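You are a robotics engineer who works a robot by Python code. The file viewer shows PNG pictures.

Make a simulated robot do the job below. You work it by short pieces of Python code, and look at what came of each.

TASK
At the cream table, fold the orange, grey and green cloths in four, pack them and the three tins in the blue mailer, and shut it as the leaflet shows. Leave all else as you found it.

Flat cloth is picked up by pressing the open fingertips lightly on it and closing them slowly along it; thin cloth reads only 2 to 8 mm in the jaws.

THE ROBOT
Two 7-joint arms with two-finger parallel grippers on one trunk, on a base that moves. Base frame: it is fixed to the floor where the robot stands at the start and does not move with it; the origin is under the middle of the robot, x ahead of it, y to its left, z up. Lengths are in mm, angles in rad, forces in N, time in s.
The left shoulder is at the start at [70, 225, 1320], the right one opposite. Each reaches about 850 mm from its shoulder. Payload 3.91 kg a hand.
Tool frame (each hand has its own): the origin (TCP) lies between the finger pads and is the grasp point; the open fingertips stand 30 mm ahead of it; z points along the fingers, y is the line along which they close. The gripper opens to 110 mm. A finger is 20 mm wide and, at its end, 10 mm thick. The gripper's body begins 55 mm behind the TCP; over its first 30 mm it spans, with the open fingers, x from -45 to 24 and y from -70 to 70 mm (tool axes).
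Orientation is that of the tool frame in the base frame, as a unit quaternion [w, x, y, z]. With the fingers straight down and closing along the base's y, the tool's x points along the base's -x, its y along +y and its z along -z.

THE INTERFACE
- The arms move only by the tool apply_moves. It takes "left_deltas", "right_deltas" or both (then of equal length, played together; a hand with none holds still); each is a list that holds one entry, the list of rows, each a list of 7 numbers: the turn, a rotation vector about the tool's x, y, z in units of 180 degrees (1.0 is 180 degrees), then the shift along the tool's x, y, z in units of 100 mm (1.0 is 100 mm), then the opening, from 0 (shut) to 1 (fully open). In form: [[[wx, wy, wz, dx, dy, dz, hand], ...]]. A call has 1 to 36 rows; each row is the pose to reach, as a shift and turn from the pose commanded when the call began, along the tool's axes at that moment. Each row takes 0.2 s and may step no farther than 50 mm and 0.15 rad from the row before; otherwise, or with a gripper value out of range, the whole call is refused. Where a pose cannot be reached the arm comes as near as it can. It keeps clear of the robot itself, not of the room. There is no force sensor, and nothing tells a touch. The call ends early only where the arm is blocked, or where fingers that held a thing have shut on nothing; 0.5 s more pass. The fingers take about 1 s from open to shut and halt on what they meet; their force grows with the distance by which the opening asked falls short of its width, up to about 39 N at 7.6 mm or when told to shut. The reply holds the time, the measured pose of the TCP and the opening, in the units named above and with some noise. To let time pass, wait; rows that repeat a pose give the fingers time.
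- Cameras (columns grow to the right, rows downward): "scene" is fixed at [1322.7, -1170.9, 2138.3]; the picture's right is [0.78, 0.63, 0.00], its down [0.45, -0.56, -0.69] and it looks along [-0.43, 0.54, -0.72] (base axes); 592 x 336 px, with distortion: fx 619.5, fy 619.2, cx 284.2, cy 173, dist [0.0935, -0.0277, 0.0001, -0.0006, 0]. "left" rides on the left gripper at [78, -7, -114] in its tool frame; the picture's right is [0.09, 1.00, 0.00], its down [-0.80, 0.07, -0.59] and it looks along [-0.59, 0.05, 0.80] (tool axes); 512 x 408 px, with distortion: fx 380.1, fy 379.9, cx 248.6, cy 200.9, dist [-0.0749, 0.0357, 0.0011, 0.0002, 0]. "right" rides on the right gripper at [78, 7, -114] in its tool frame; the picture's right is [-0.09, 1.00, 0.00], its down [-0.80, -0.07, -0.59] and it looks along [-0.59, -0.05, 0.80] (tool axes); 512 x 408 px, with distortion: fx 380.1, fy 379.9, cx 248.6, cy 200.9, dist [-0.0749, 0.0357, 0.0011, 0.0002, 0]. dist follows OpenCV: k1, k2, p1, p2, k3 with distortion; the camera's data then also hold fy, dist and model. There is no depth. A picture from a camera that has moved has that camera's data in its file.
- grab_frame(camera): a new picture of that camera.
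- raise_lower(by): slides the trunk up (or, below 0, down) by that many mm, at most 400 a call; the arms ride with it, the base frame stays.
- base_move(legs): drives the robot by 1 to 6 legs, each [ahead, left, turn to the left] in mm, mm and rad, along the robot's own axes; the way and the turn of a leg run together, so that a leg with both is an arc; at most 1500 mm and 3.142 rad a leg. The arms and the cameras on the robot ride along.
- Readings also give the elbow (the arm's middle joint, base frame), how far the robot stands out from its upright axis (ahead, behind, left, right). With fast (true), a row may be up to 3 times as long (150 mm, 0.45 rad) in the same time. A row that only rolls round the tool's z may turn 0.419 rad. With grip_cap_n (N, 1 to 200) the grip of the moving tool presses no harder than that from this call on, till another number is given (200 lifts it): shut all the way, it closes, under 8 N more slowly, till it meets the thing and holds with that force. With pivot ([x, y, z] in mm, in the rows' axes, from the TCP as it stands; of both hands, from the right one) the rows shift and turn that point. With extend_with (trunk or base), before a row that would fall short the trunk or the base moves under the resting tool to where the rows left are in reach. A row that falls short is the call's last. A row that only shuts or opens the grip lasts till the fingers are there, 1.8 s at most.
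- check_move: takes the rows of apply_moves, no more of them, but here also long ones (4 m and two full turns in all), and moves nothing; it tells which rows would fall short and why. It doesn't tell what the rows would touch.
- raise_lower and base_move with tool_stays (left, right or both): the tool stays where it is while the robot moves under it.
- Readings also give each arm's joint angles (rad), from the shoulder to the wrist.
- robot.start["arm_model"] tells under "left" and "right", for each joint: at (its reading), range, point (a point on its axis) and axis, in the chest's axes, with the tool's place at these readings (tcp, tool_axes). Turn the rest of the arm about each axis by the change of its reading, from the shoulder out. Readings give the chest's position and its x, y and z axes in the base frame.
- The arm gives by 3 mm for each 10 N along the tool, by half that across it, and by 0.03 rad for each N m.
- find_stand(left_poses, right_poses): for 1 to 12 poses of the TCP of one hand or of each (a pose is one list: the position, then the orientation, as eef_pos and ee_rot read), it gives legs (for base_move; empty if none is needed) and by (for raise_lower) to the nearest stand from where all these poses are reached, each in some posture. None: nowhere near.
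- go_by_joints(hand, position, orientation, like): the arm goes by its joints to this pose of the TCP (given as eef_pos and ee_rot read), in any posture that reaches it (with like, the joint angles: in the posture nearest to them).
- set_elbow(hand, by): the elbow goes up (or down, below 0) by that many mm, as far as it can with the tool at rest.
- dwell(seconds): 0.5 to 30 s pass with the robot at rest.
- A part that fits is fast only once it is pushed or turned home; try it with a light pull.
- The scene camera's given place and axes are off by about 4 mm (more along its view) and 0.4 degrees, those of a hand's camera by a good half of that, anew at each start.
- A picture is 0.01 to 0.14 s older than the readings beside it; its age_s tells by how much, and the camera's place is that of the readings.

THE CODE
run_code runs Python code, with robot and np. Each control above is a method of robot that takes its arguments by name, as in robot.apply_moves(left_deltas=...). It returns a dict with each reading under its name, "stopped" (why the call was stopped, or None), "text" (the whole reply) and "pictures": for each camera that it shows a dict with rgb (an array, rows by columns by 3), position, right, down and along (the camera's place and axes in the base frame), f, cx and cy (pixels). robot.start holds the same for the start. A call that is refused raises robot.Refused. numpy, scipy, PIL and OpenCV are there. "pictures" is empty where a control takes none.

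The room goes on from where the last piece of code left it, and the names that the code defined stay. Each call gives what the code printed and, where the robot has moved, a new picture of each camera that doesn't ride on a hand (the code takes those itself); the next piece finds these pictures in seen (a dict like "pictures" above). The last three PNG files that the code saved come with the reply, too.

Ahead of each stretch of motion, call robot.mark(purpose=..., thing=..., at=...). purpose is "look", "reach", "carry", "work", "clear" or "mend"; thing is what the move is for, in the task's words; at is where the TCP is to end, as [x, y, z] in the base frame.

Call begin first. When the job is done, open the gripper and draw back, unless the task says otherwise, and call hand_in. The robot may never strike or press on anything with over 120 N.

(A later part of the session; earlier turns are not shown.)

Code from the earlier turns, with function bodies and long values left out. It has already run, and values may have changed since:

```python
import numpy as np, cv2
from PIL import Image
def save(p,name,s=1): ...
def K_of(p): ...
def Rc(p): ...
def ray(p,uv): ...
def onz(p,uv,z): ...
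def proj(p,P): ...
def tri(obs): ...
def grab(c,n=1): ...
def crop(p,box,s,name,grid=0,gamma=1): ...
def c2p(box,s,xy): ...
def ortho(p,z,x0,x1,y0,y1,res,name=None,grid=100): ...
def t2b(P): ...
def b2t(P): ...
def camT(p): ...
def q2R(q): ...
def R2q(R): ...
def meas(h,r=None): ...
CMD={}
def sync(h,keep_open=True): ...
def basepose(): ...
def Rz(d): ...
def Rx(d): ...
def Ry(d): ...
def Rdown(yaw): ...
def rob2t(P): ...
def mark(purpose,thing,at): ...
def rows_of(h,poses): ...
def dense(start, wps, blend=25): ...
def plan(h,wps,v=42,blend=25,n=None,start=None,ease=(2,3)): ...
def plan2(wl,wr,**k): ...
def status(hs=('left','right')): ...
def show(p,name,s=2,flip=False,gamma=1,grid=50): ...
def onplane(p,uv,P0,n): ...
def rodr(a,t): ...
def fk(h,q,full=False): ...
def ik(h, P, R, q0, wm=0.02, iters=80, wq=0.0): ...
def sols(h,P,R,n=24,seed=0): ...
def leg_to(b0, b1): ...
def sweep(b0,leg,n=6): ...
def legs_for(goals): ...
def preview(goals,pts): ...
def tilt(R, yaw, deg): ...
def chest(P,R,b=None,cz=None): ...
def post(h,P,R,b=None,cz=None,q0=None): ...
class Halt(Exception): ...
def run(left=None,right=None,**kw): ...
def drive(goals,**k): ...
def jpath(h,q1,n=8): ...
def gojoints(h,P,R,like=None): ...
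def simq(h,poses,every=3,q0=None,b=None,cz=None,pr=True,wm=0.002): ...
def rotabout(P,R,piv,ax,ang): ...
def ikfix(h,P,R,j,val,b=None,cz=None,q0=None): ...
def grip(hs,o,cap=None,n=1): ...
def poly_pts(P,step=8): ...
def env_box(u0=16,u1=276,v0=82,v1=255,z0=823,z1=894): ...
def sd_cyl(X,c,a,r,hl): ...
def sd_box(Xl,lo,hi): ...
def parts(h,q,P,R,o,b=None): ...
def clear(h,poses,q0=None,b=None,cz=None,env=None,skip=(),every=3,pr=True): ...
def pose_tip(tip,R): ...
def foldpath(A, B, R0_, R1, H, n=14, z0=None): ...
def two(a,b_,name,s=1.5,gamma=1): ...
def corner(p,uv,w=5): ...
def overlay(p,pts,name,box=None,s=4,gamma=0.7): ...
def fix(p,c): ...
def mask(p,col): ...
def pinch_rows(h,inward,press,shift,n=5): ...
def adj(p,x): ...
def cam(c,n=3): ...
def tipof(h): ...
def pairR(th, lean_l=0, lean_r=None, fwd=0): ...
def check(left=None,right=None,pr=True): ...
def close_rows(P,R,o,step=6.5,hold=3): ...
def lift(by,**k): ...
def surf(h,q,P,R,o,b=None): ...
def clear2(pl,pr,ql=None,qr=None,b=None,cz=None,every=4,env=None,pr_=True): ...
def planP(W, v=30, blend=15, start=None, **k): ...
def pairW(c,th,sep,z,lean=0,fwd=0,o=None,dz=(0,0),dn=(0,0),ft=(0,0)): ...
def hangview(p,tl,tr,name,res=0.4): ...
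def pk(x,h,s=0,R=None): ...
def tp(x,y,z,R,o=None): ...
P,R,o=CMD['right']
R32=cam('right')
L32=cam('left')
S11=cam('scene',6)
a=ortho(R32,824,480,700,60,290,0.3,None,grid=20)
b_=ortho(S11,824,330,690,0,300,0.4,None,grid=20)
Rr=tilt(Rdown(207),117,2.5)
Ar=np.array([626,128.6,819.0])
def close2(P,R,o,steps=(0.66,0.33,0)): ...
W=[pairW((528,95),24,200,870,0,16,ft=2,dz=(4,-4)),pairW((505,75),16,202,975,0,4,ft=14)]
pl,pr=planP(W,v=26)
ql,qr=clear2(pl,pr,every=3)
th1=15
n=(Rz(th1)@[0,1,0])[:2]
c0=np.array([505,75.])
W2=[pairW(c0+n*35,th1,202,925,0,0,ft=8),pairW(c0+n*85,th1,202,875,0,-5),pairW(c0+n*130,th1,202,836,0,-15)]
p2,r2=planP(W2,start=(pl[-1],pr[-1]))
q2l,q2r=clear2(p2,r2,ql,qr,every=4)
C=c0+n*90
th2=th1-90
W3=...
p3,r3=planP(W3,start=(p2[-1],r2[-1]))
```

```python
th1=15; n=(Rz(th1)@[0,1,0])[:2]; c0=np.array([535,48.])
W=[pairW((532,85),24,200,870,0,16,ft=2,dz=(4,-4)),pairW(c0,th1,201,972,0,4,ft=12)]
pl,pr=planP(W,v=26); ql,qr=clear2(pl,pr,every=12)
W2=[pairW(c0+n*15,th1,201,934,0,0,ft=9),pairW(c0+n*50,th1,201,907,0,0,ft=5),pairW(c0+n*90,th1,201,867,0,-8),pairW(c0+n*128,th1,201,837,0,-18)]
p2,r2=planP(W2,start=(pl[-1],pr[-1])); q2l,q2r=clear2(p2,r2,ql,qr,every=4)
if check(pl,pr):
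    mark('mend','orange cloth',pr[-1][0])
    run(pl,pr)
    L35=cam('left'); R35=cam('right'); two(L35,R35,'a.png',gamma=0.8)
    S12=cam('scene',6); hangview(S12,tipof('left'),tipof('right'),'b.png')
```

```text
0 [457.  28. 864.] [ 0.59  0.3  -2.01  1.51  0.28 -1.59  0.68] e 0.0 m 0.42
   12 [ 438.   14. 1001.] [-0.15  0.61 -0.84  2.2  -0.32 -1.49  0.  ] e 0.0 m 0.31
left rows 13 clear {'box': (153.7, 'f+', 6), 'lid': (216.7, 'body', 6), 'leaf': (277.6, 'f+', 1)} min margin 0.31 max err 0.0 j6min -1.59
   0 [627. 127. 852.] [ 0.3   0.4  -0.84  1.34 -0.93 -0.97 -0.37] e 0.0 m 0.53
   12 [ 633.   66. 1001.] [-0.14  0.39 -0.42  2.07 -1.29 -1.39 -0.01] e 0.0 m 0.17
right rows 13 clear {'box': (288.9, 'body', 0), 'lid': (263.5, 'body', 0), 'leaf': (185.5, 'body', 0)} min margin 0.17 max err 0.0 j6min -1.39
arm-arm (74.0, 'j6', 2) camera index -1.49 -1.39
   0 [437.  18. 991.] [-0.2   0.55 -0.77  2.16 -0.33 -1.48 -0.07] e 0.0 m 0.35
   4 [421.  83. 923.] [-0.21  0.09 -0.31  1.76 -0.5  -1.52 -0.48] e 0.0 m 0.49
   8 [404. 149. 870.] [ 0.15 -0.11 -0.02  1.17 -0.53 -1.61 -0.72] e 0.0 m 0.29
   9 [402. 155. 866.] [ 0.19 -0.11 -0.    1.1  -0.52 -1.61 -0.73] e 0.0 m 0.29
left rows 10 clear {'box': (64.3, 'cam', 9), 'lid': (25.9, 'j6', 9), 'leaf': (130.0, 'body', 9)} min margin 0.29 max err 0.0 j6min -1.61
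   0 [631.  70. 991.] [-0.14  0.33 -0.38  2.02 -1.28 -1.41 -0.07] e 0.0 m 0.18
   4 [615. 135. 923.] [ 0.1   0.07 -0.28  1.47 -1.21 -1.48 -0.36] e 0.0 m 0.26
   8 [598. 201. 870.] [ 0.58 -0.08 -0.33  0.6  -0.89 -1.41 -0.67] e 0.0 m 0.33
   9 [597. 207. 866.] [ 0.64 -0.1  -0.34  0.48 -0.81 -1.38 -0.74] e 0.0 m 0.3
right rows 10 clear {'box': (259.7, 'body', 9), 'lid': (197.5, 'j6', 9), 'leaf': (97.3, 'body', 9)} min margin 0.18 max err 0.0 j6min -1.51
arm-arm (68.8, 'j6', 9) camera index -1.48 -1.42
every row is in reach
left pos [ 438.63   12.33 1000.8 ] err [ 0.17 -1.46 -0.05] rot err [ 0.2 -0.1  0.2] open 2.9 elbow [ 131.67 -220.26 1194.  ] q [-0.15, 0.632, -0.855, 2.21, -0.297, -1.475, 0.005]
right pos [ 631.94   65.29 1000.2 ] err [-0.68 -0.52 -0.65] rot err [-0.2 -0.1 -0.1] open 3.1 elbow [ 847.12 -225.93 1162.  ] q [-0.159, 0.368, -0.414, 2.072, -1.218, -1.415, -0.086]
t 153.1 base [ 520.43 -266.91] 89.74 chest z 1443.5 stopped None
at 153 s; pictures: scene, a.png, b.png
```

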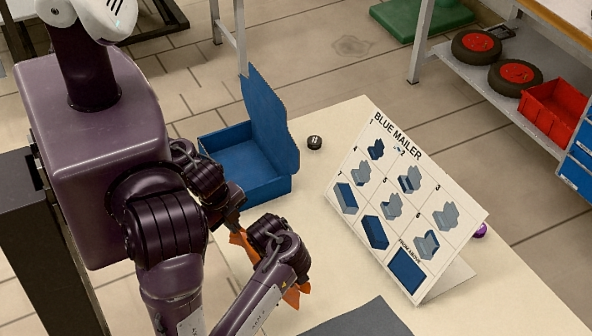

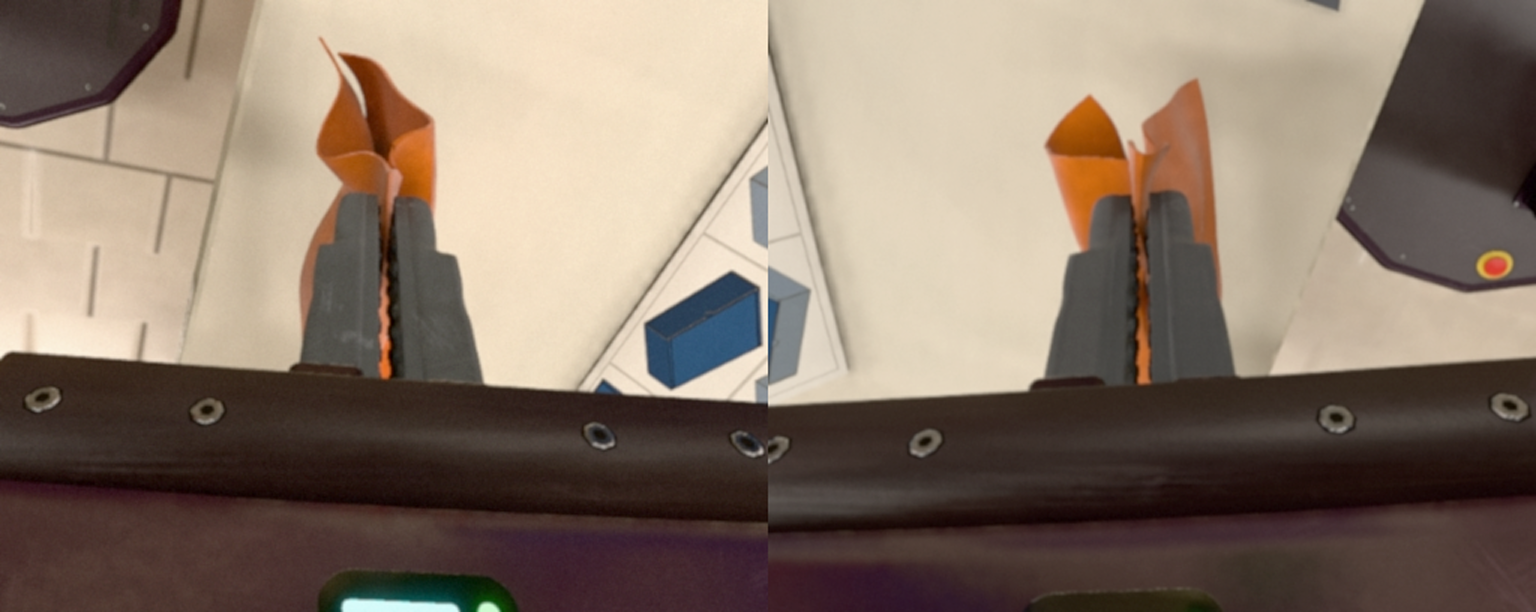

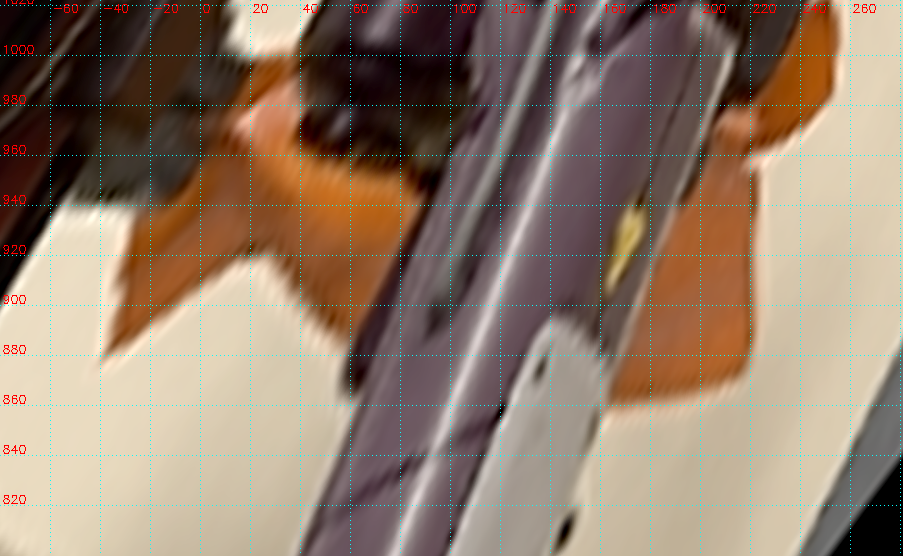

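```python
L35=cam('left',8); R35=cam('right',8); S12=cam('scene',12)
crop(L35,(170,10,330,240),4,'a.png',grid=10,gamma=0.7)
crop(R35,(160,30,330,220),5,'b.png',grid=10,gamma=0.7)
crop(S12,(215,210,325,320),9,'c.png',grid=10,gamma=0.7)
```

```text
at 153 s; pictures: a.png, b.png, c.png
```

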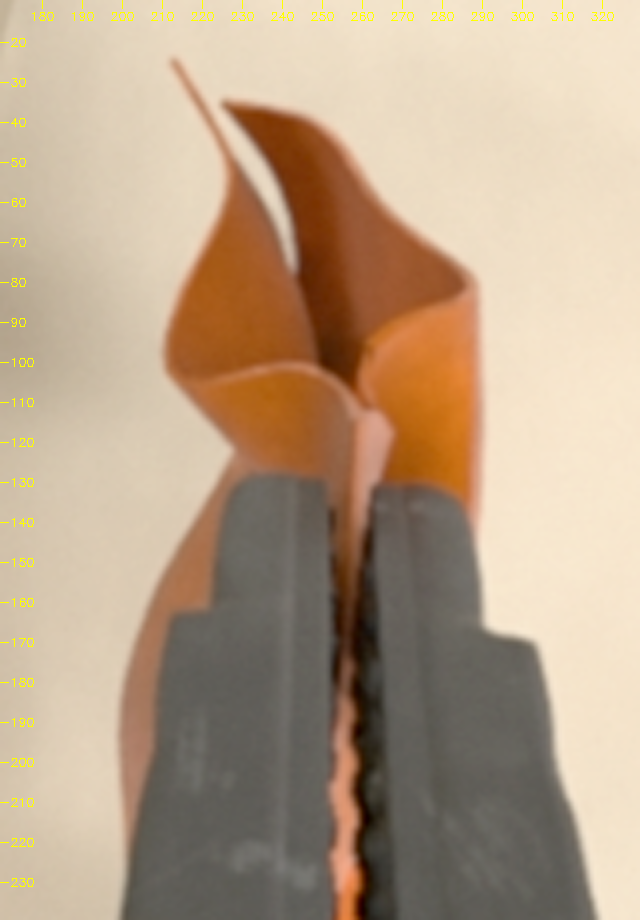

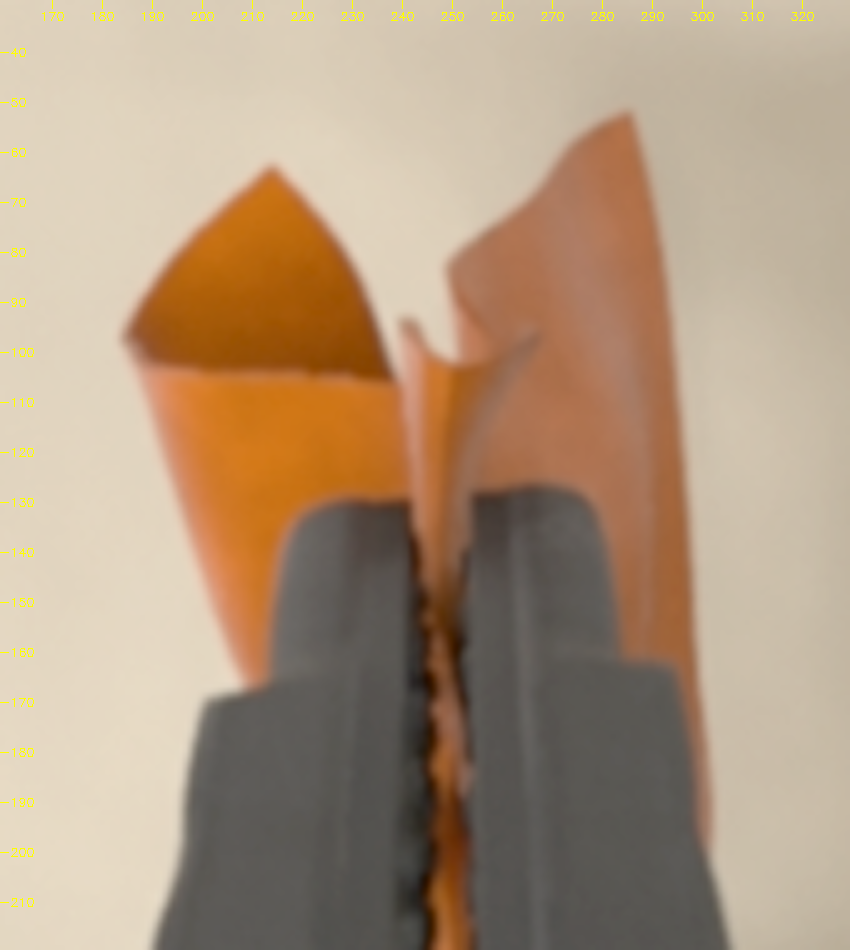

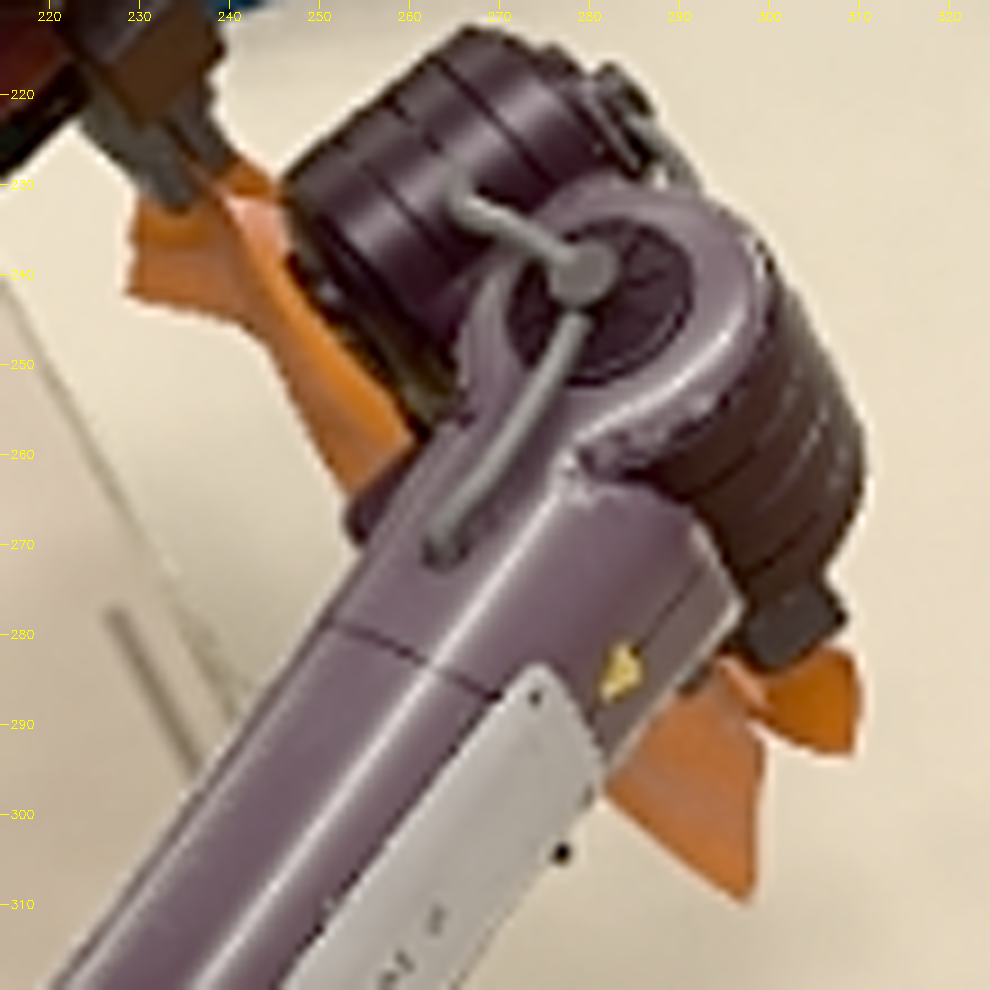

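```python
print(tri([(R35,(214,63)),(S12,(309,293.5))]),tri([(R35,(285,52)),(S12,(297.5,310))]))
mark('work','orange cloth',[630,150,865])
drive([(525,-345,90)])
lift(-35)
print(tipof('left'),tipof('right'))
W=[pairW((533,-56),5,208,925,0,0,ft=8),pairW((533,-56),5,208,850,0,0),pairW((533,-25),5,208,834,0,0),pairW((532,50),9,208,834,0,-8),pairW((526,132),14,208,840,0,-25)]
pl,pr=planP(W,v=26,blend=10); ql,qr=clear2(pl,pr,every=4); check(pl,pr)
```

```text
(array([644.15, 111.09, 913.86]), array([0.8, 0.8])) (array([646.77,  80.77, 868.42]), array([0.8, 0.8]))
left pos [ 441.82  -68.27 1000.9 ] err [0. 0. 0.] rot err [0. 0. 0.] open 2.9 elbow [ 136.53 -299.23 1193.  ] q [-0.145, 0.63, -0.859, 2.206, -0.297, -1.48, 0.005]
right pos [ 635.27  -14.92 1000.8 ] err [0. 0. 0.] rot err [0. 0. 0.] open 3.1 elbow [ 852.08 -302.66 1162.  ] q [-0.159, 0.37, -0.414, 2.073, -1.218, -1.414, -0.086]
t 155.0 base [ 529.61 -348.65] 89.97 chest z 1443.5 stopped None
left pos [441.96 -65.91 965.5 ] err [0. 0. 0.] rot err [0. 0. 0.] open 2.9 elbow [ 135.21 -298.72 1158.  ] q [-0.143, 0.634, -0.869, 2.21, -0.262, -1.48, -0.021]
right pos [634.95 -12.98 965.4 ] err [0. 0. 0.] rot err [0. 0. 0.] open 3.1 elbow [ 850.66 -304.4  1126.  ] q [-0.164, 0.363, -0.407, 2.077, -1.218, -1.419, -0.094]
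t 156.5 base [ 529.49 -348.38] 89.97 chest z 1408.0 stopped None
[441.27 -57.69 936.66] [634.45  -4.89 936.52]
   0 [440. -66. 964.] [-0.21  0.58 -0.78  2.2  -0.29 -1.48 -0.11] e 0.0 m 0.32
   4 [429. -67. 921.] [-0.39  0.29 -0.46  2.04 -0.42 -1.5  -0.52] e 0.0 m 0.47
   8 [429. -16. 864.] [-0.22  0.1  -0.34  1.7  -0.47 -1.49 -0.65] e 0.0 m 0.5
   12 [426.  65. 865.] [ 0.09 -0.12 -0.09  1.32 -0.47 -1.67 -0.8 ] e 0.0 m 0.28
   16 [422. 119. 867.] [ 0.42 -0.17  0.07  0.88 -0.39 -1.73 -0.88] e 0.0 m 0.23
left rows 17 clear {'box': (68.1, 'cam', 16), 'lid': (41.6, 'j6', 16), 'leaf': (154.5, 'body', 16)} min margin 0.23 max err 0.0 j6min -1.74
   0 [635. -18. 964.] [-0.2   0.31 -0.37  2.06 -1.21 -1.45 -0.14] e 0.0 m 0.26
   4 [637. -49. 921.] [-0.31  0.17 -0.27  1.96 -1.07 -1.51 -0.27] e 0.0 m 0.39
   8 [636.   6. 864.] [-0.07  0.11 -0.27  1.57 -1.01 -1.46 -0.4 ] e 0.0 m 0.46
   12 [631. 104. 865.] [ 0.34 -0.08 -0.11  1.01 -0.96 -1.63 -0.65] e 0.0 m 0.33
   16 [624. 169. 867.] [ 0.86 -0.19 -0.17  0.18 -0.22 -1.49 -1.35] e 0.0 m 0.14
right rows 17 clear {'box': (285.5, 'body', 16), 'lid': (215.4, 'j6', 16), 'leaf': (124.3, 'body', 16)} min margin 0.14 max err 0.0 j6min -1.63
arm-arm (74.4, 'j6', 14) camera index -1.48 -1.52
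every row is in reach
at 157 s; pictures: scene
```

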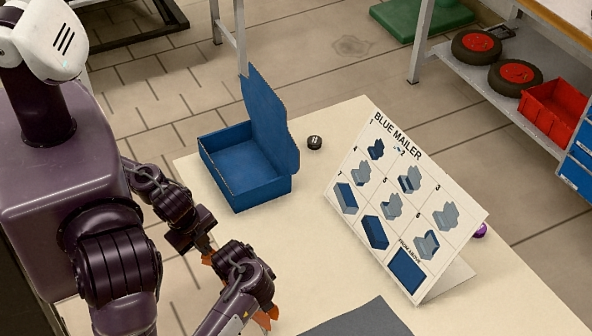

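```python
W=[pairW((533,-56),5,208,925,0,0,ft=8),pairW((533,-56),5,208,850,0,0),pairW((533,-25),5,208,834,0,0),pairW((532,50),9,208,834,0,-5),pairW((526,128),13,208,841,0,-18)]
pl,pr=planP(W,v=26,blend=10); ql,qr=clear2(pl,pr,pr_=False)
if check(pl,pr):
    run(pl,pr)
    L36=cam('left'); R36=cam('right'); two(L36,R36,'a.png',gamma=0.8)
    a=ortho(R36,824,480,700,-20,220,0.3,None,grid=20); b_=ortho(L36,824,360,580,-20,220,0.3,None,grid=20)
    Image.fromarray(np.hstack([b_,a])).save('b.png')
```

```text
left rows 16 clear {'box': (76.7, 'cam', 15), 'lid': (64.0, 'j6', 15), 'leaf': (168.3, 'body', 15)} min margin 0.25 max err 0.0 j6min -1.69
right rows 16 clear {'box': (290.5, 'body', 15), 'lid': (231.6, 'j6', 15), 'leaf': (141.2, 'body', 15)} min margin 0.26 max err 0.0 j6min -1.58
arm-arm (74.5, 'j6', 15) camera index -1.48 -1.52
every row is in reach
left pos [421.98 114.07 869.5 ] err [-0.6   0.43 -0.03] rot err [ 0.5 -0.  -0.2] open 2.9 elbow [ 347.01 -174.81 1129.  ] q [0.279, -0.154, -0.007, 1.11, -0.463, -1.696, -0.81]
right pos [625.84 161.36 869.6 ] err [0.6  0.94 0.07] rot err [ 0.1  0.2 -0.2] open 3.1 elbow [ 724.51  -70.58 1191.  ] q [0.691, -0.073, -0.208, 0.524, -0.951, -1.485, -0.661]
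t 161.1 base [ 529.49 -348.38] 89.97 chest z 1408.6 stopped None
at 161 s; pictures: scene, a.png, b.png
```

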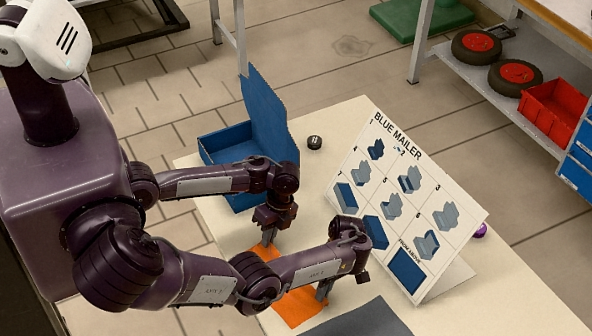

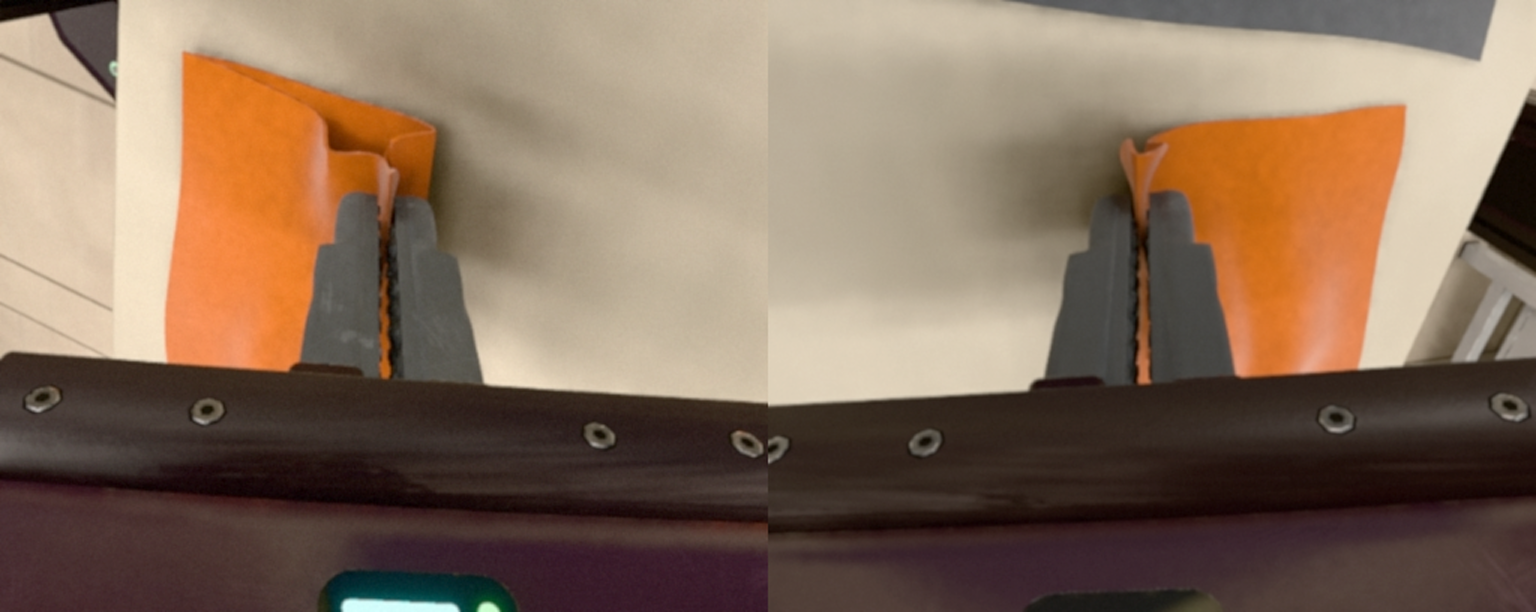

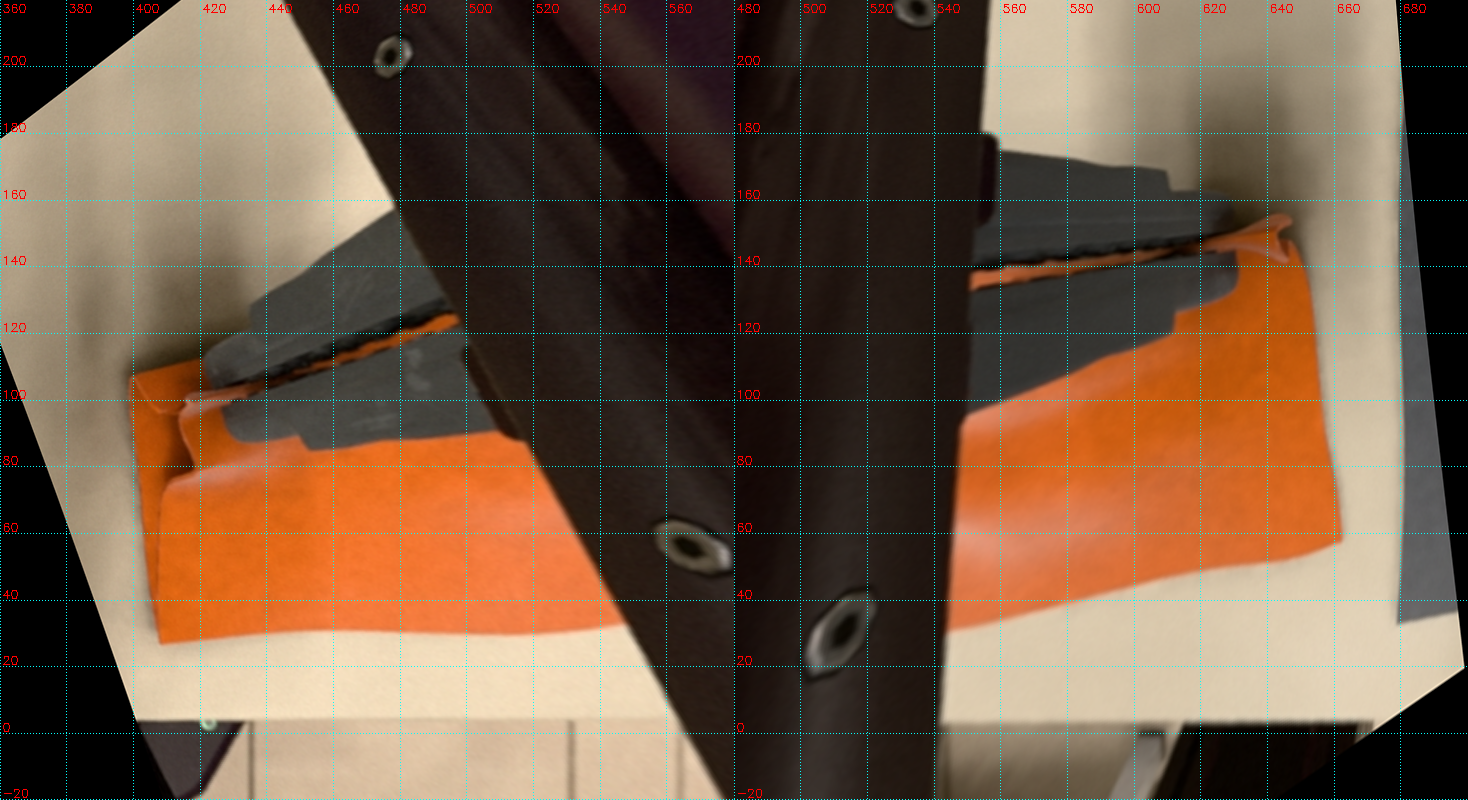

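```python
def release_rows(h,d,o=26,up=30,fw=14):
    P,R,_=CMD[h]; d=np.array(d,float)
    return [(P+d*1+[0,0,1],R,o*0.5),(P+d*3+[0,0,2],R,o),(P+d*fw*0.5+[0,0,up*0.25],R,o),(P+d*fw*0.85+[0,0,up*0.65],R,o),(P+d*fw+[0,0,up],R,o)]
n3=Rz(13)@[0,1,0]
pl=release_rows('left',n3); pr=release_rows('right',n3)
W=[pairW((526,120),8,200,890,0,0,o=50)]
a,b_=planP(W,start=(pl[-1],pr[-1]),v=30); pl+=a; pr+=b_
clear2(pl,pr,pr_=False)
if check(pl,pr):
    mark('clear','orange cloth',pr[-1][0])
    run(pl,pr)
    L37=cam('left'); R37=cam('right'); two(L37,R37,'a.png',gamma=0.8)
    def both(L,R,z,x0,x1,y0,y1,name,res=0.4):
        a=ortho(R,z,x0,x1,y0,y1,res,None,grid=20); b_=ortho(L,z,x0,x1,y0,y1,res,None,grid=20)
        Image.fromarray(np.hstack([b_,a])).save(name)
    both(L37,R37,824,370,690,-10,220,'b.png')
```

```text
left rows 11 clear {'box': (77.4, 'cam', 0), 'lid': (60.7, 'j6', 3), 'leaf': (166.4, 'body', 2)} min margin 0.23 max err 0.0 j6min -1.77
right rows 11 clear {'box': (289.5, 'body', 3), 'lid': (232.0, 'j6', 2), 'leaf': (139.2, 'body', 2)} min margin 0.3 max err 0.0 j6min -1.63
arm-arm (75.2, 'j6', 2) camera index -1.45 -1.5
every row is in reach
left pos [426.   106.12 919.9 ] err [-0.97  0.03 -0.1 ] rot err [ 0.1 -0.1 -0.2] open 50.7 elbow [ 313.02 -240.57 1111.  ] q [0.054, -0.019, -0.309, 1.573, -0.047, -1.623, -1.077]
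right pos [625.33 133.28 920.3 ] err [ 0.31 -0.64  0.3 ] rot err [-0.3  0.   0. ] open 51.0 elbow [ 731.11 -172.89 1127.  ] q [0.286, -0.059, -0.103, 1.29, -1.194, -1.597, -0.403]
t 164.8 base [ 529.49 -348.38] 89.97 chest z 1408.7 stopped None
at 165 s; pictures: scene, a.png, b.png
```

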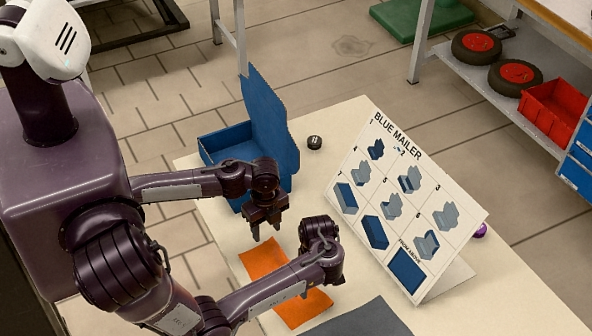

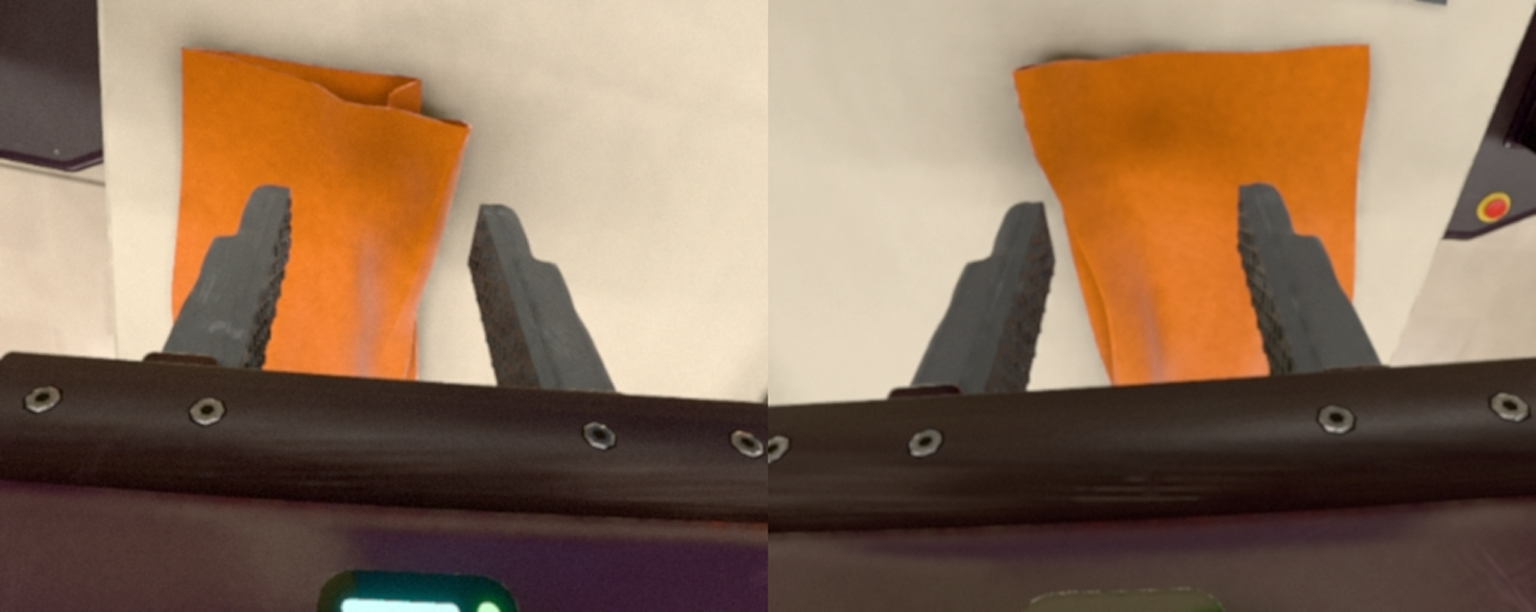

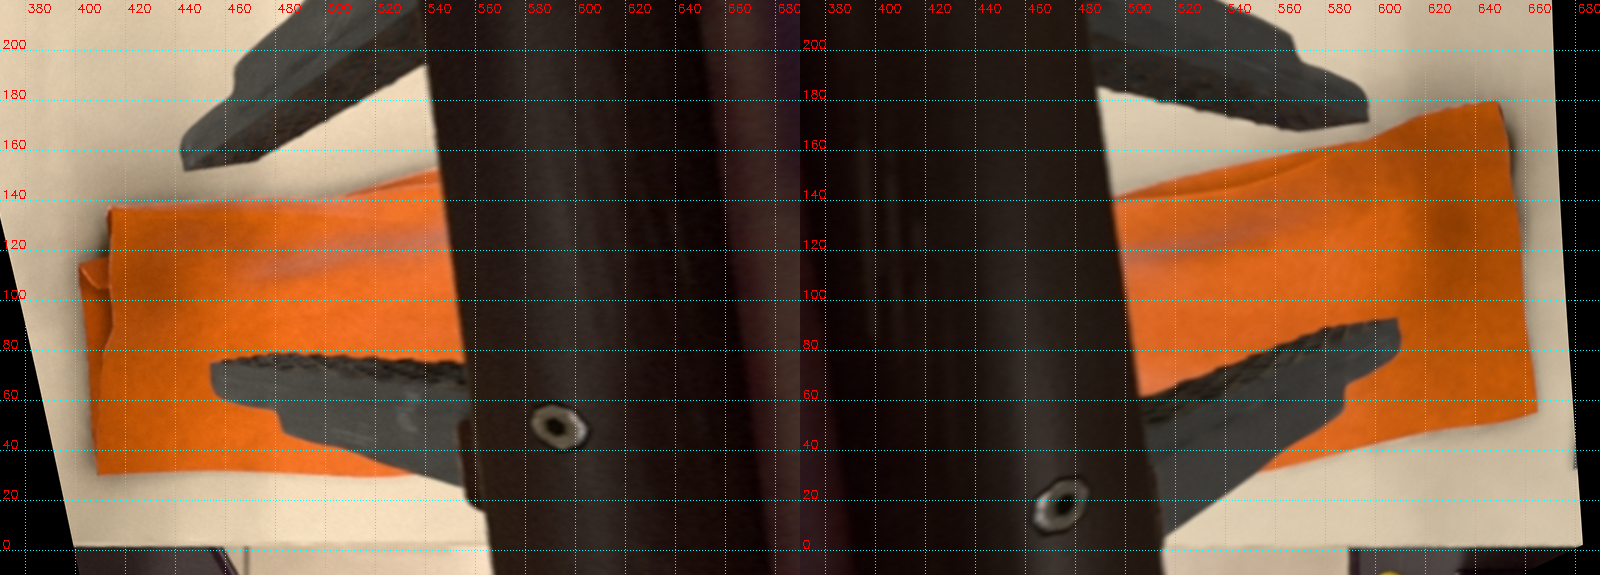

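```python
mark('reach','orange cloth',[635,115,850])
drive([(680,-335,90)])
Ra=tilt(Rdown(97),187,2.5)
A2=np.array([633,114,819.])
Rq=pairR(0,0,0,35)[1]
pl=plan('left',[(pose_tip(A2+[-8,-10,50],Ra),Ra,56)],v=40)
pr=plan('right',[(pose_tip([915,95,910],Rq),Rq,60)],v=40,n=len(pl))
ql,qr=clear2(pl,pr,every=4)
B2=np.array([468,91,840.]); Rb2=tilt(tilt(Rdown(97),7,35),97,5)
pp=plan('left',[(pose_tip(A2,Ra),Ra,0)],start=list(pl[-1]))
pp+=plan('left',foldpath(A2,B2,Ra,Rb2,65),start=list(pp[-1]),v=25)
clear2(pp,[pr[-1]],ql,qr,every=3); check(pl+pp,pr)
```

```text
left pos [578.41 119.6  920.1 ] err [0. 0. 0.] rot err [0. 0. 0.] open 50.7 elbow [ 463.52 -226.52 1111.  ] q [0.054, -0.019, -0.309, 1.573, -0.047, -1.625, -1.077]
right pos [777.89 146.93 920.4 ] err [0. 0. 0.] rot err [0. 0. 0.] open 51.0 elbow [ 884.26 -159.85 1127.  ] q [0.283, -0.052, -0.112, 1.297, -1.19, -1.59, -0.4]
t 166.8 base [ 678.94 -330.53] 89.68 chest z 1408.7 stopped None
   0 [580. 119. 919.] [ 0.06 -0.02 -0.32  1.56 -0.02 -1.62 -1.04] e 0.0 m 0.39
   4 [595. 114. 913.] [ 0.07 -0.   -0.44  1.53  0.23 -1.6  -0.68] e 0.0 m 0.4
   8 [611. 109. 906.] [ 0.1  -0.01 -0.54  1.48  0.49 -1.59 -0.31] e 0.0 m 0.39
   12 [625. 105. 899.] [ 0.13 -0.04 -0.61  1.41  0.69 -1.58  0.01] e 0.0 m 0.36
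   13 [626. 104. 899.] [ 0.13 -0.05 -0.61  1.41  0.7  -1.58  0.04] e 0.0 m 0.35
left rows 14 clear {'box': (238.4, 'cam', 0), 'lid': (211.7, 'cam', 0), 'leaf': (195.4, 'f+', 0)} min margin 0.35 max err 0.0 j6min -1.62
   0 [782. 145. 921.] [ 0.26 -0.03 -0.13  1.32 -1.16 -1.56 -0.42] e 0.0 m 0.3
   4 [826. 123. 925.] [ 0.08  0.24 -0.26  1.64 -1.   -1.32 -0.38] e 0.0 m 0.46
   8 [872.  99. 930.] [-0.08  0.62 -0.44  1.88 -0.59 -1.06 -0.38] e 0.0 m 0.63
   12 [912.  79. 934.] [-0.21  0.89 -0.57  1.99 -0.1  -0.86 -0.48] e 0.0 m 0.52
   13 [915.  78. 935.] [-0.22  0.91 -0.58  2.   -0.07 -0.85 -0.49] e 0.0 m 0.52
right rows 14 clear {'box': (462.7, 'body', 0), 'lid': (412.3, 'body', 0), 'leaf': (184.9, 'f-', 0)} min margin 0.3 max err 0.0 j6min -1.56
arm-arm (92.6, 'j6', 0) camera index -1.58 -1.47
   0 [629. 107. 883.] [ 0.13 -0.08 -0.57  1.34  0.67 -1.52  0.04] e 0.0 m 0.32
   3 [630. 114. 858.] [ 0.13 -0.14 -0.49  1.25  0.59 -1.42  0.05] e 0.0 m 0.27
   6 [586. 107. 908.] [-0.02 -0.13 -0.28  1.58  0.5  -1.52 -0.1 ] e 0.0 m 0.27
   9 [516.  96. 921.] [-0.06 -0.4   0.27  1.73  0.29 -1.57 -0.49] e 7.9 m 0.0
   12 [461.  88. 883.] [ 0.19 -0.4   0.77  1.56  0.47 -1.63 -1.07] e 82.6 m 0.0
   14 [451.  87. 864.] [ 0.27 -0.4   0.87  1.45  0.6  -1.61 -1.26] e 57.7 m 0.0
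left rows 15 clear {'box': (73.7, 'body', 14), 'lid': (133.3, 'j6', 13), 'leaf': (198.4, 'body', 2)} min margin 0.0 max err 88.4 j6min -1.63
   0 [915.  78. 935.] [-0.22  0.91 -0.58  2.   -0.07 -0.85 -0.49] e 0.0 m 0.52
   3 [915.  78. 935.] [-0.22  0.91 -0.59  2.   -0.06 -0.85 -0.49] e 0.0 m 0.52
   6 [915.  78. 935.] [-0.22  0.92 -0.59  2.   -0.06 -0.85 -0.48] e 0.0 m 0.52
   9 [915.  78. 935.] [-0.21  0.92 -0.59  2.   -0.06 -0.85 -0.48] e 0.0 m 0.52
   12 [915.  78. 935.] [-0.21  0.92 -0.6   2.   -0.06 -0.85 -0.48] e 0.0 m 0.52
   14 [915.  78. 935.] [-0.21  0.93 -0.6   2.   -0.06 -0.85 -0.47] e 0.0 m 0.52
right rows 15 clear {'box': (600.9, 'body', 14), 'lid': (570.4, 'body', 0), 'leaf': (297.9, 'f-', 0)} min margin 0.52 max err 0.0 j6min -0.85
arm-arm (171.6, 'body', 1) camera index -1.52 -0.73
every row is in reach
at 167 s; pictures: scene
```

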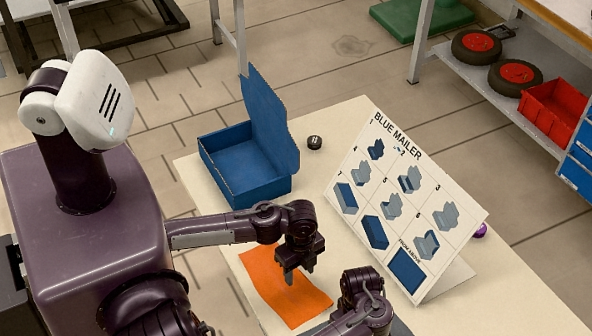

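```python
Ra=tilt(Rdown(277),187,2.5)
pl=plan('left',[(pose_tip(A2+[-8,0,50],Ra),Ra,56)],v=40)
pr=plan('right',[(pose_tip([915,95,910],Rq),Rq,60)],v=40,n=len(pl))
ql,qr=clear2(pl,pr,every=6)
B2=np.array([468,91,840.]); Rb2=tilt(Rdown(277),7,35)
pp=plan('left',[(pose_tip(A2,Ra),Ra,0)],start=list(pl[-1]))
pp+=plan('left',foldpath(A2,B2,Ra,Rb2,65),start=list(pp[-1]),v=25)
clear2(pp,[pr[-1]],ql,qr,every=3); 
if check(pl+pp,pr):
    run(pl,pr)
    L38=cam('left'); R38=cam('right'); two(L38,R38,'a.png',gamma=0.8)
    S13=cam('scene',6)
    a=ortho(L38,824,380,700,-10,220,0.4,None,grid=20); b_=ortho(S13,825,380,700,-10,220,0.4,None,grid=20)
    Image.fromarray(np.hstack([b_,a])).save('b.png')
```

```text
0 [580. 119. 919.] [ 0.06 -0.02 -0.31  1.56 -0.07 -1.62 -1.11] e 0.0 m 0.38
   6 [603. 117. 909.] [ 0.1  -0.03 -0.32  1.48 -0.39 -1.61 -1.54] e 0.0 m 0.37
   12 [625. 114. 899.] [ 0.17 -0.03 -0.36  1.38 -0.68 -1.58 -1.94] e 0.0 m 0.37
   13 [626. 114. 899.] [ 0.18 -0.03 -0.37  1.37 -0.69 -1.57 -1.96] e 0.0 m 0.37
left rows 14 clear {'box': (238.2, 'cam', 0), 'lid': (199.0, 'cam', 2), 'leaf': (194.6, 'f+', 3)} min margin 0.37 max err 0.0 j6min -1.62
   0 [782. 145. 921.] [ 0.26 -0.03 -0.13  1.32 -1.16 -1.56 -0.42] e 0.0 m 0.3
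   6 [849. 111. 928.] [-0.    0.43 -0.35  1.77 -0.83 -1.18 -0.37] e 0.0 m 0.64
   12 [912.  79. 934.] [-0.21  0.89 -0.57  1.99 -0.1  -0.86 -0.48] e 0.0 m 0.52
   13 [915.  78. 935.] [-0.22  0.91 -0.58  2.   -0.07 -0.85 -0.49] e 0.0 m 0.52
right rows 14 clear {'box': (462.7, 'body', 0), 'lid': (412.3, 'body', 0), 'leaf': (184.9, 'f-', 0)} min margin 0.3 max err 0.0 j6min -1.56
arm-arm (91.5, 'j6', 0) camera index -1.3 -1.47
   0 [629. 114. 883.] [ 0.2  -0.01 -0.41  1.32 -0.67 -1.52 -1.94] e 0.0 m 0.4
   3 [630. 114. 858.] [ 0.22  0.02 -0.46  1.24 -0.64 -1.42 -1.93] e 0.0 m 0.42
   6 [586. 108. 908.] [ 0.05 -0.1  -0.05  1.51 -0.88 -1.53 -2.07] e 0.0 m 0.31
   9 [516.  98. 921.] [ 0.11 -0.4   0.64  1.58 -1.13 -1.65 -2.49] e 12.4 m 0.0
   12 [460.  90. 883.] [ 0.35 -0.39  1.16  1.35 -1.24 -1.71 -2.77] e 0.0 m 0.01
   14 [451.  89. 865.] [ 0.34 -0.31  1.17  1.23 -1.26 -1.65 -2.77] e 0.0 m 0.09
left rows 15 clear {'box': (73.1, 'body', 14), 'lid': (79.5, 'cam', 14), 'leaf': (174.6, 'cam', 2)} min margin 0.0 max err 59.0 j6min -1.73
   0 [915.  78. 935.] [-0.22  0.91 -0.58  2.   -0.07 -0.85 -0.49] e 0.0 m 0.52
   3 [915.  78. 935.] [-0.22  0.91 -0.59  2.   -0.06 -0.85 -0.49] e 0.0 m 0.52
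   6 [915.  78. 935.] [-0.22  0.92 -0.59  2.   -0.06 -0.85 -0.48] e 0.0 m 0.52
   9 [915.  78. 935.] [-0.21  0.92 -0.59  2.   -0.06 -0.85 -0.48] e 0.0 m 0.52
   12 [915.  78. 935.] [-0.21  0.92 -0.6   2.   -0.06 -0.85 -0.48] e 0.0 m 0.52
   14 [915.  78. 935.] [-0.21  0.93 -0.6   2.   -0.06 -0.85 -0.47] e 0.0 m 0.52
right rows 15 clear {'box': (600.9, 'body', 14), 'lid': (570.4, 'body', 0), 'leaf': (297.9, 'f-', 0)} min margin 0.52 max err 0.0 j6min -0.85
arm-arm (166.9, 'body', 2) camera index -1.41 -0.73
every row is in reach
left pos [626.08 114.09 899.  ] err [-0.22 -0.07  0.03] rot err [0.  0.  0.3] open 53.8 elbow [ 466.88 -187.72 1118.  ] q [0.187, -0.028, -0.358, 1.368, -0.757, -1.571, -1.901]
right pos [913.28  78.39 934.2 ] err [-1.72  0.6  -0.37] rot err [0.1 0.1 0.2] open 61.1 elbow [1136.59 -284.19 1222.  ] q [-0.199, 0.935, -0.618, 2.007, -0.045, -0.853, -0.475]
t 170.7 base [ 678.94 -330.53] 89.68 chest z 1408.7 stopped None
at 171 s; pictures: scene, a.png, b.png
```

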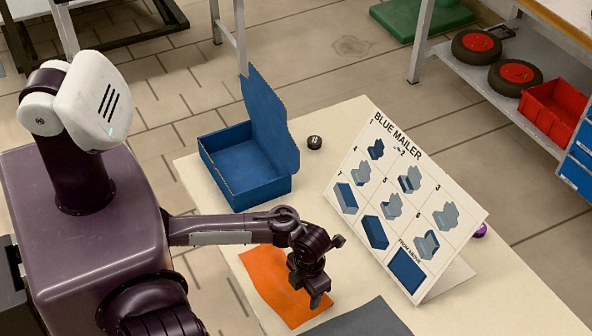

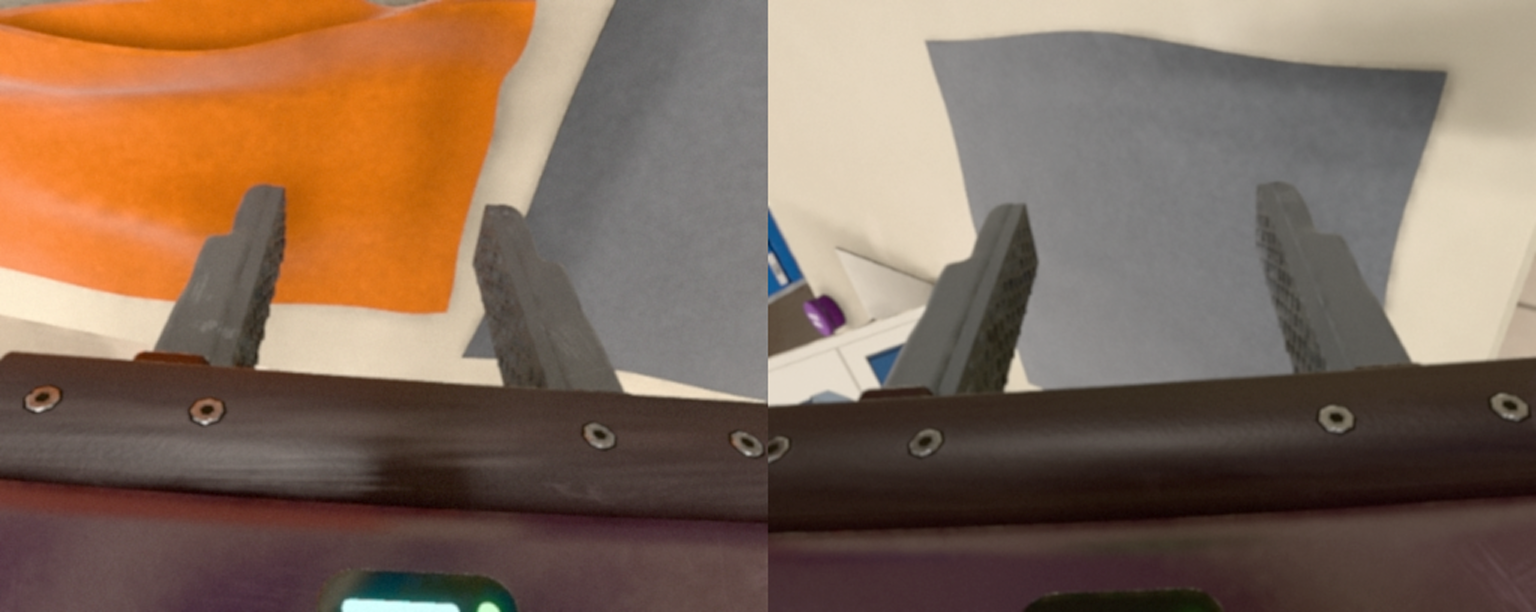

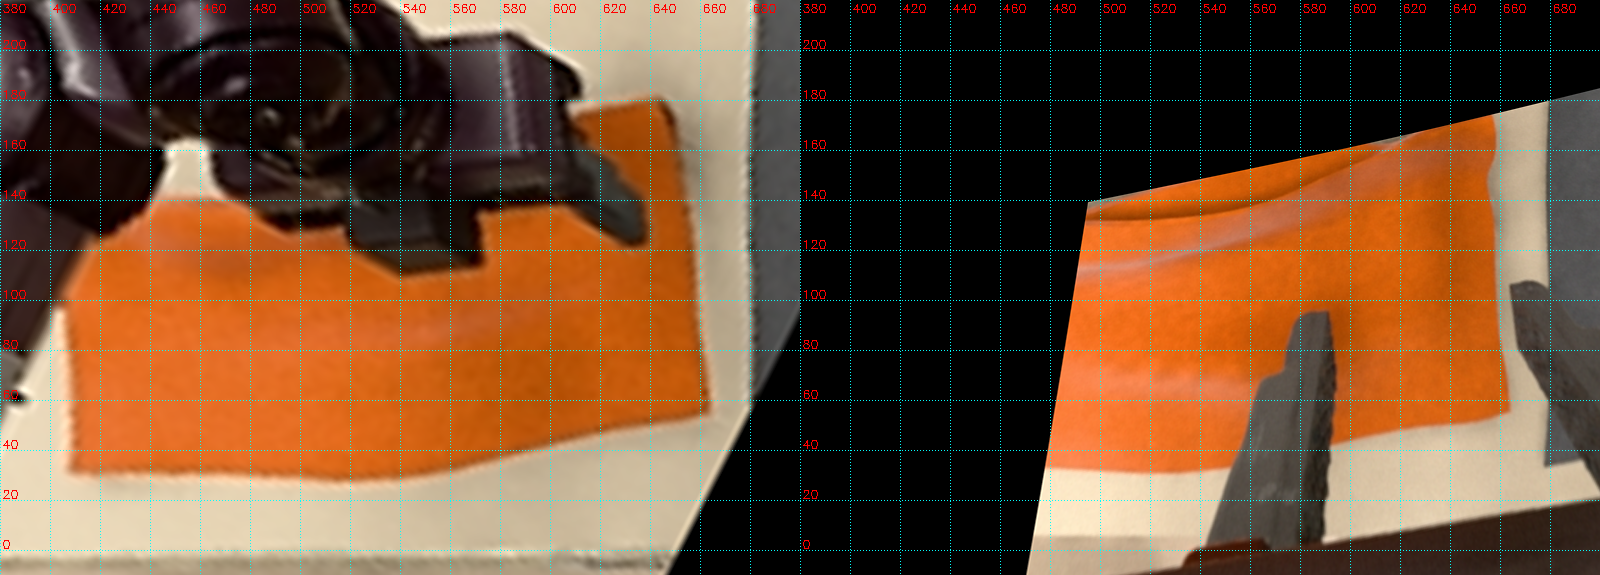

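```python
A2=np.array([633,115,819.0])
pl=plan('left',[(pose_tip(A2+[0,0,20],Ra),Ra,56),(pose_tip(A2,Ra),Ra,56)],v=22,blend=8)
mark('reach','orange cloth',pl[-1][0])
run(pl)
L39=cam('left')
P=pl[-1][0]
mark('work','orange cloth',P)
run([(P,Ra,44),(P,Ra,30)])
L40=cam('left'); two(L39,L40,'a.png',gamma=0.8)
```

```text
left pos [633.63 115.84 851.4 ] err [-0.67  0.68  2.43] rot err [ 0.  -0.2  0.3] open 53.0 elbow [ 454.29 -167.07 1124.  ] q [0.265, 0.024, -0.497, 1.185, -0.677, -1.389, -1.871]
t 172.8 base [ 678.85 -330.57] 89.68 chest z 1408.8 stopped None
left pos [633.77 116.02 851.1 ] err [-0.53  0.86  2.13] rot err [ 0.2 -0.2  0.3] open 29.1 elbow [ 454.29 -167.07 1124.  ] q [0.264, 0.026, -0.499, 1.187, -0.677, -1.388, -1.868]
t 174.5 base [ 678.94 -330.53] 89.68 chest z 1408.7 stopped None
at 175 s; pictures: scene, a.png
```

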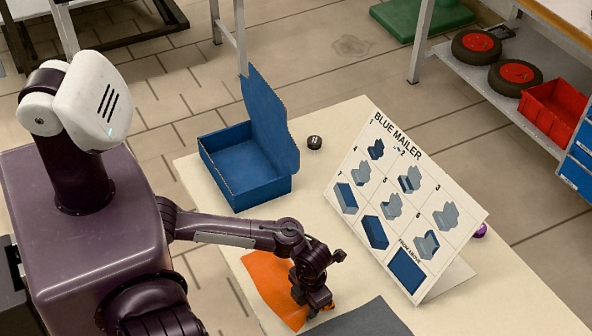

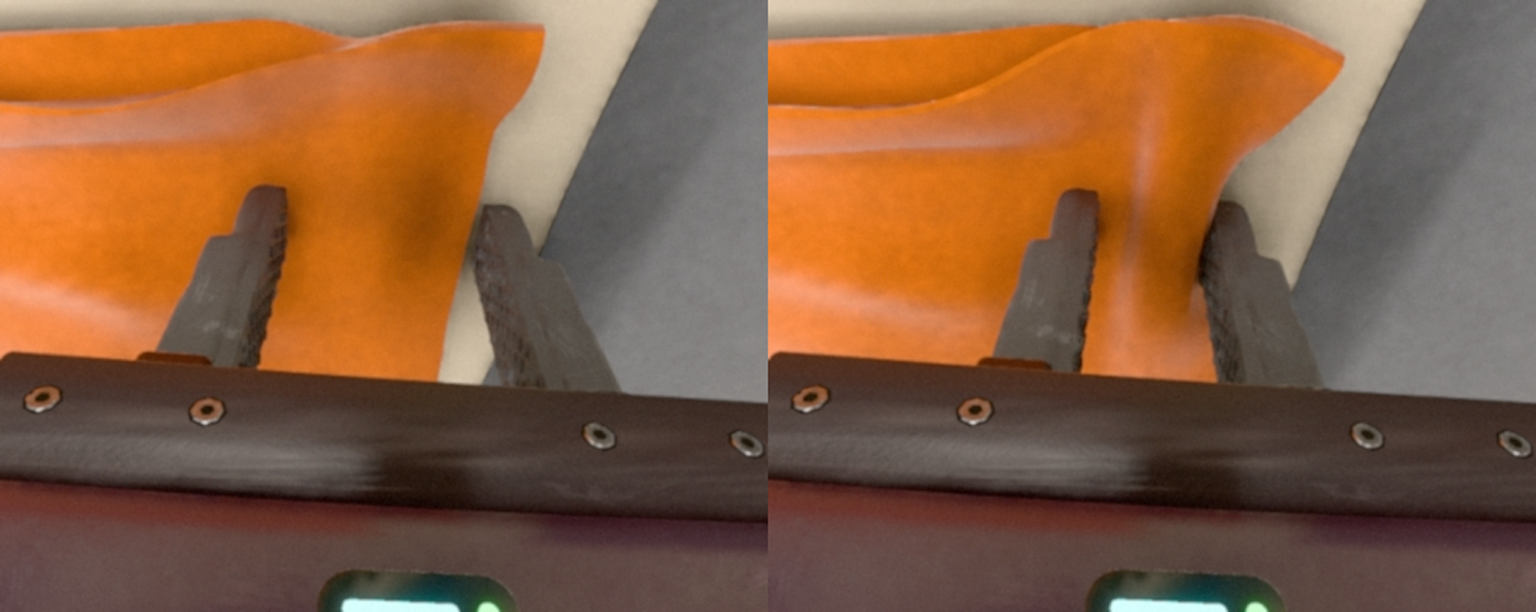

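```python
run([(P+[0,0,0.5],Ra,15),(P+[0,0,1.5],Ra,0),(P+[0,0,1.5],Ra,0)])
L41=cam('left')
S14=cam('scene',4)
NLc=onz(S14,corner(S14,(243,256),3),822); print(NLc)
two(L40,L41,'a.png',gamma=0.8); ortho(S14,824,380,700,-10,220,0.4,'b.png',grid=20);
```

```text
left pos [634.54 115.27 851.6 ] err [0.24 0.11 1.13] rot err [-0.   0.2  0.3] open 9.6 elbow [ 454.29 -167.07 1124.  ] q [0.265, 0.024, -0.504, 1.187, -0.677, -1.395, -1.866]
t 176.6 base [ 678.98 -330.62] 89.68 chest z 1408.7 stopped None
[417.73  41.97 822.  ]
at 177 s; pictures: scene, a.png, b.png
```

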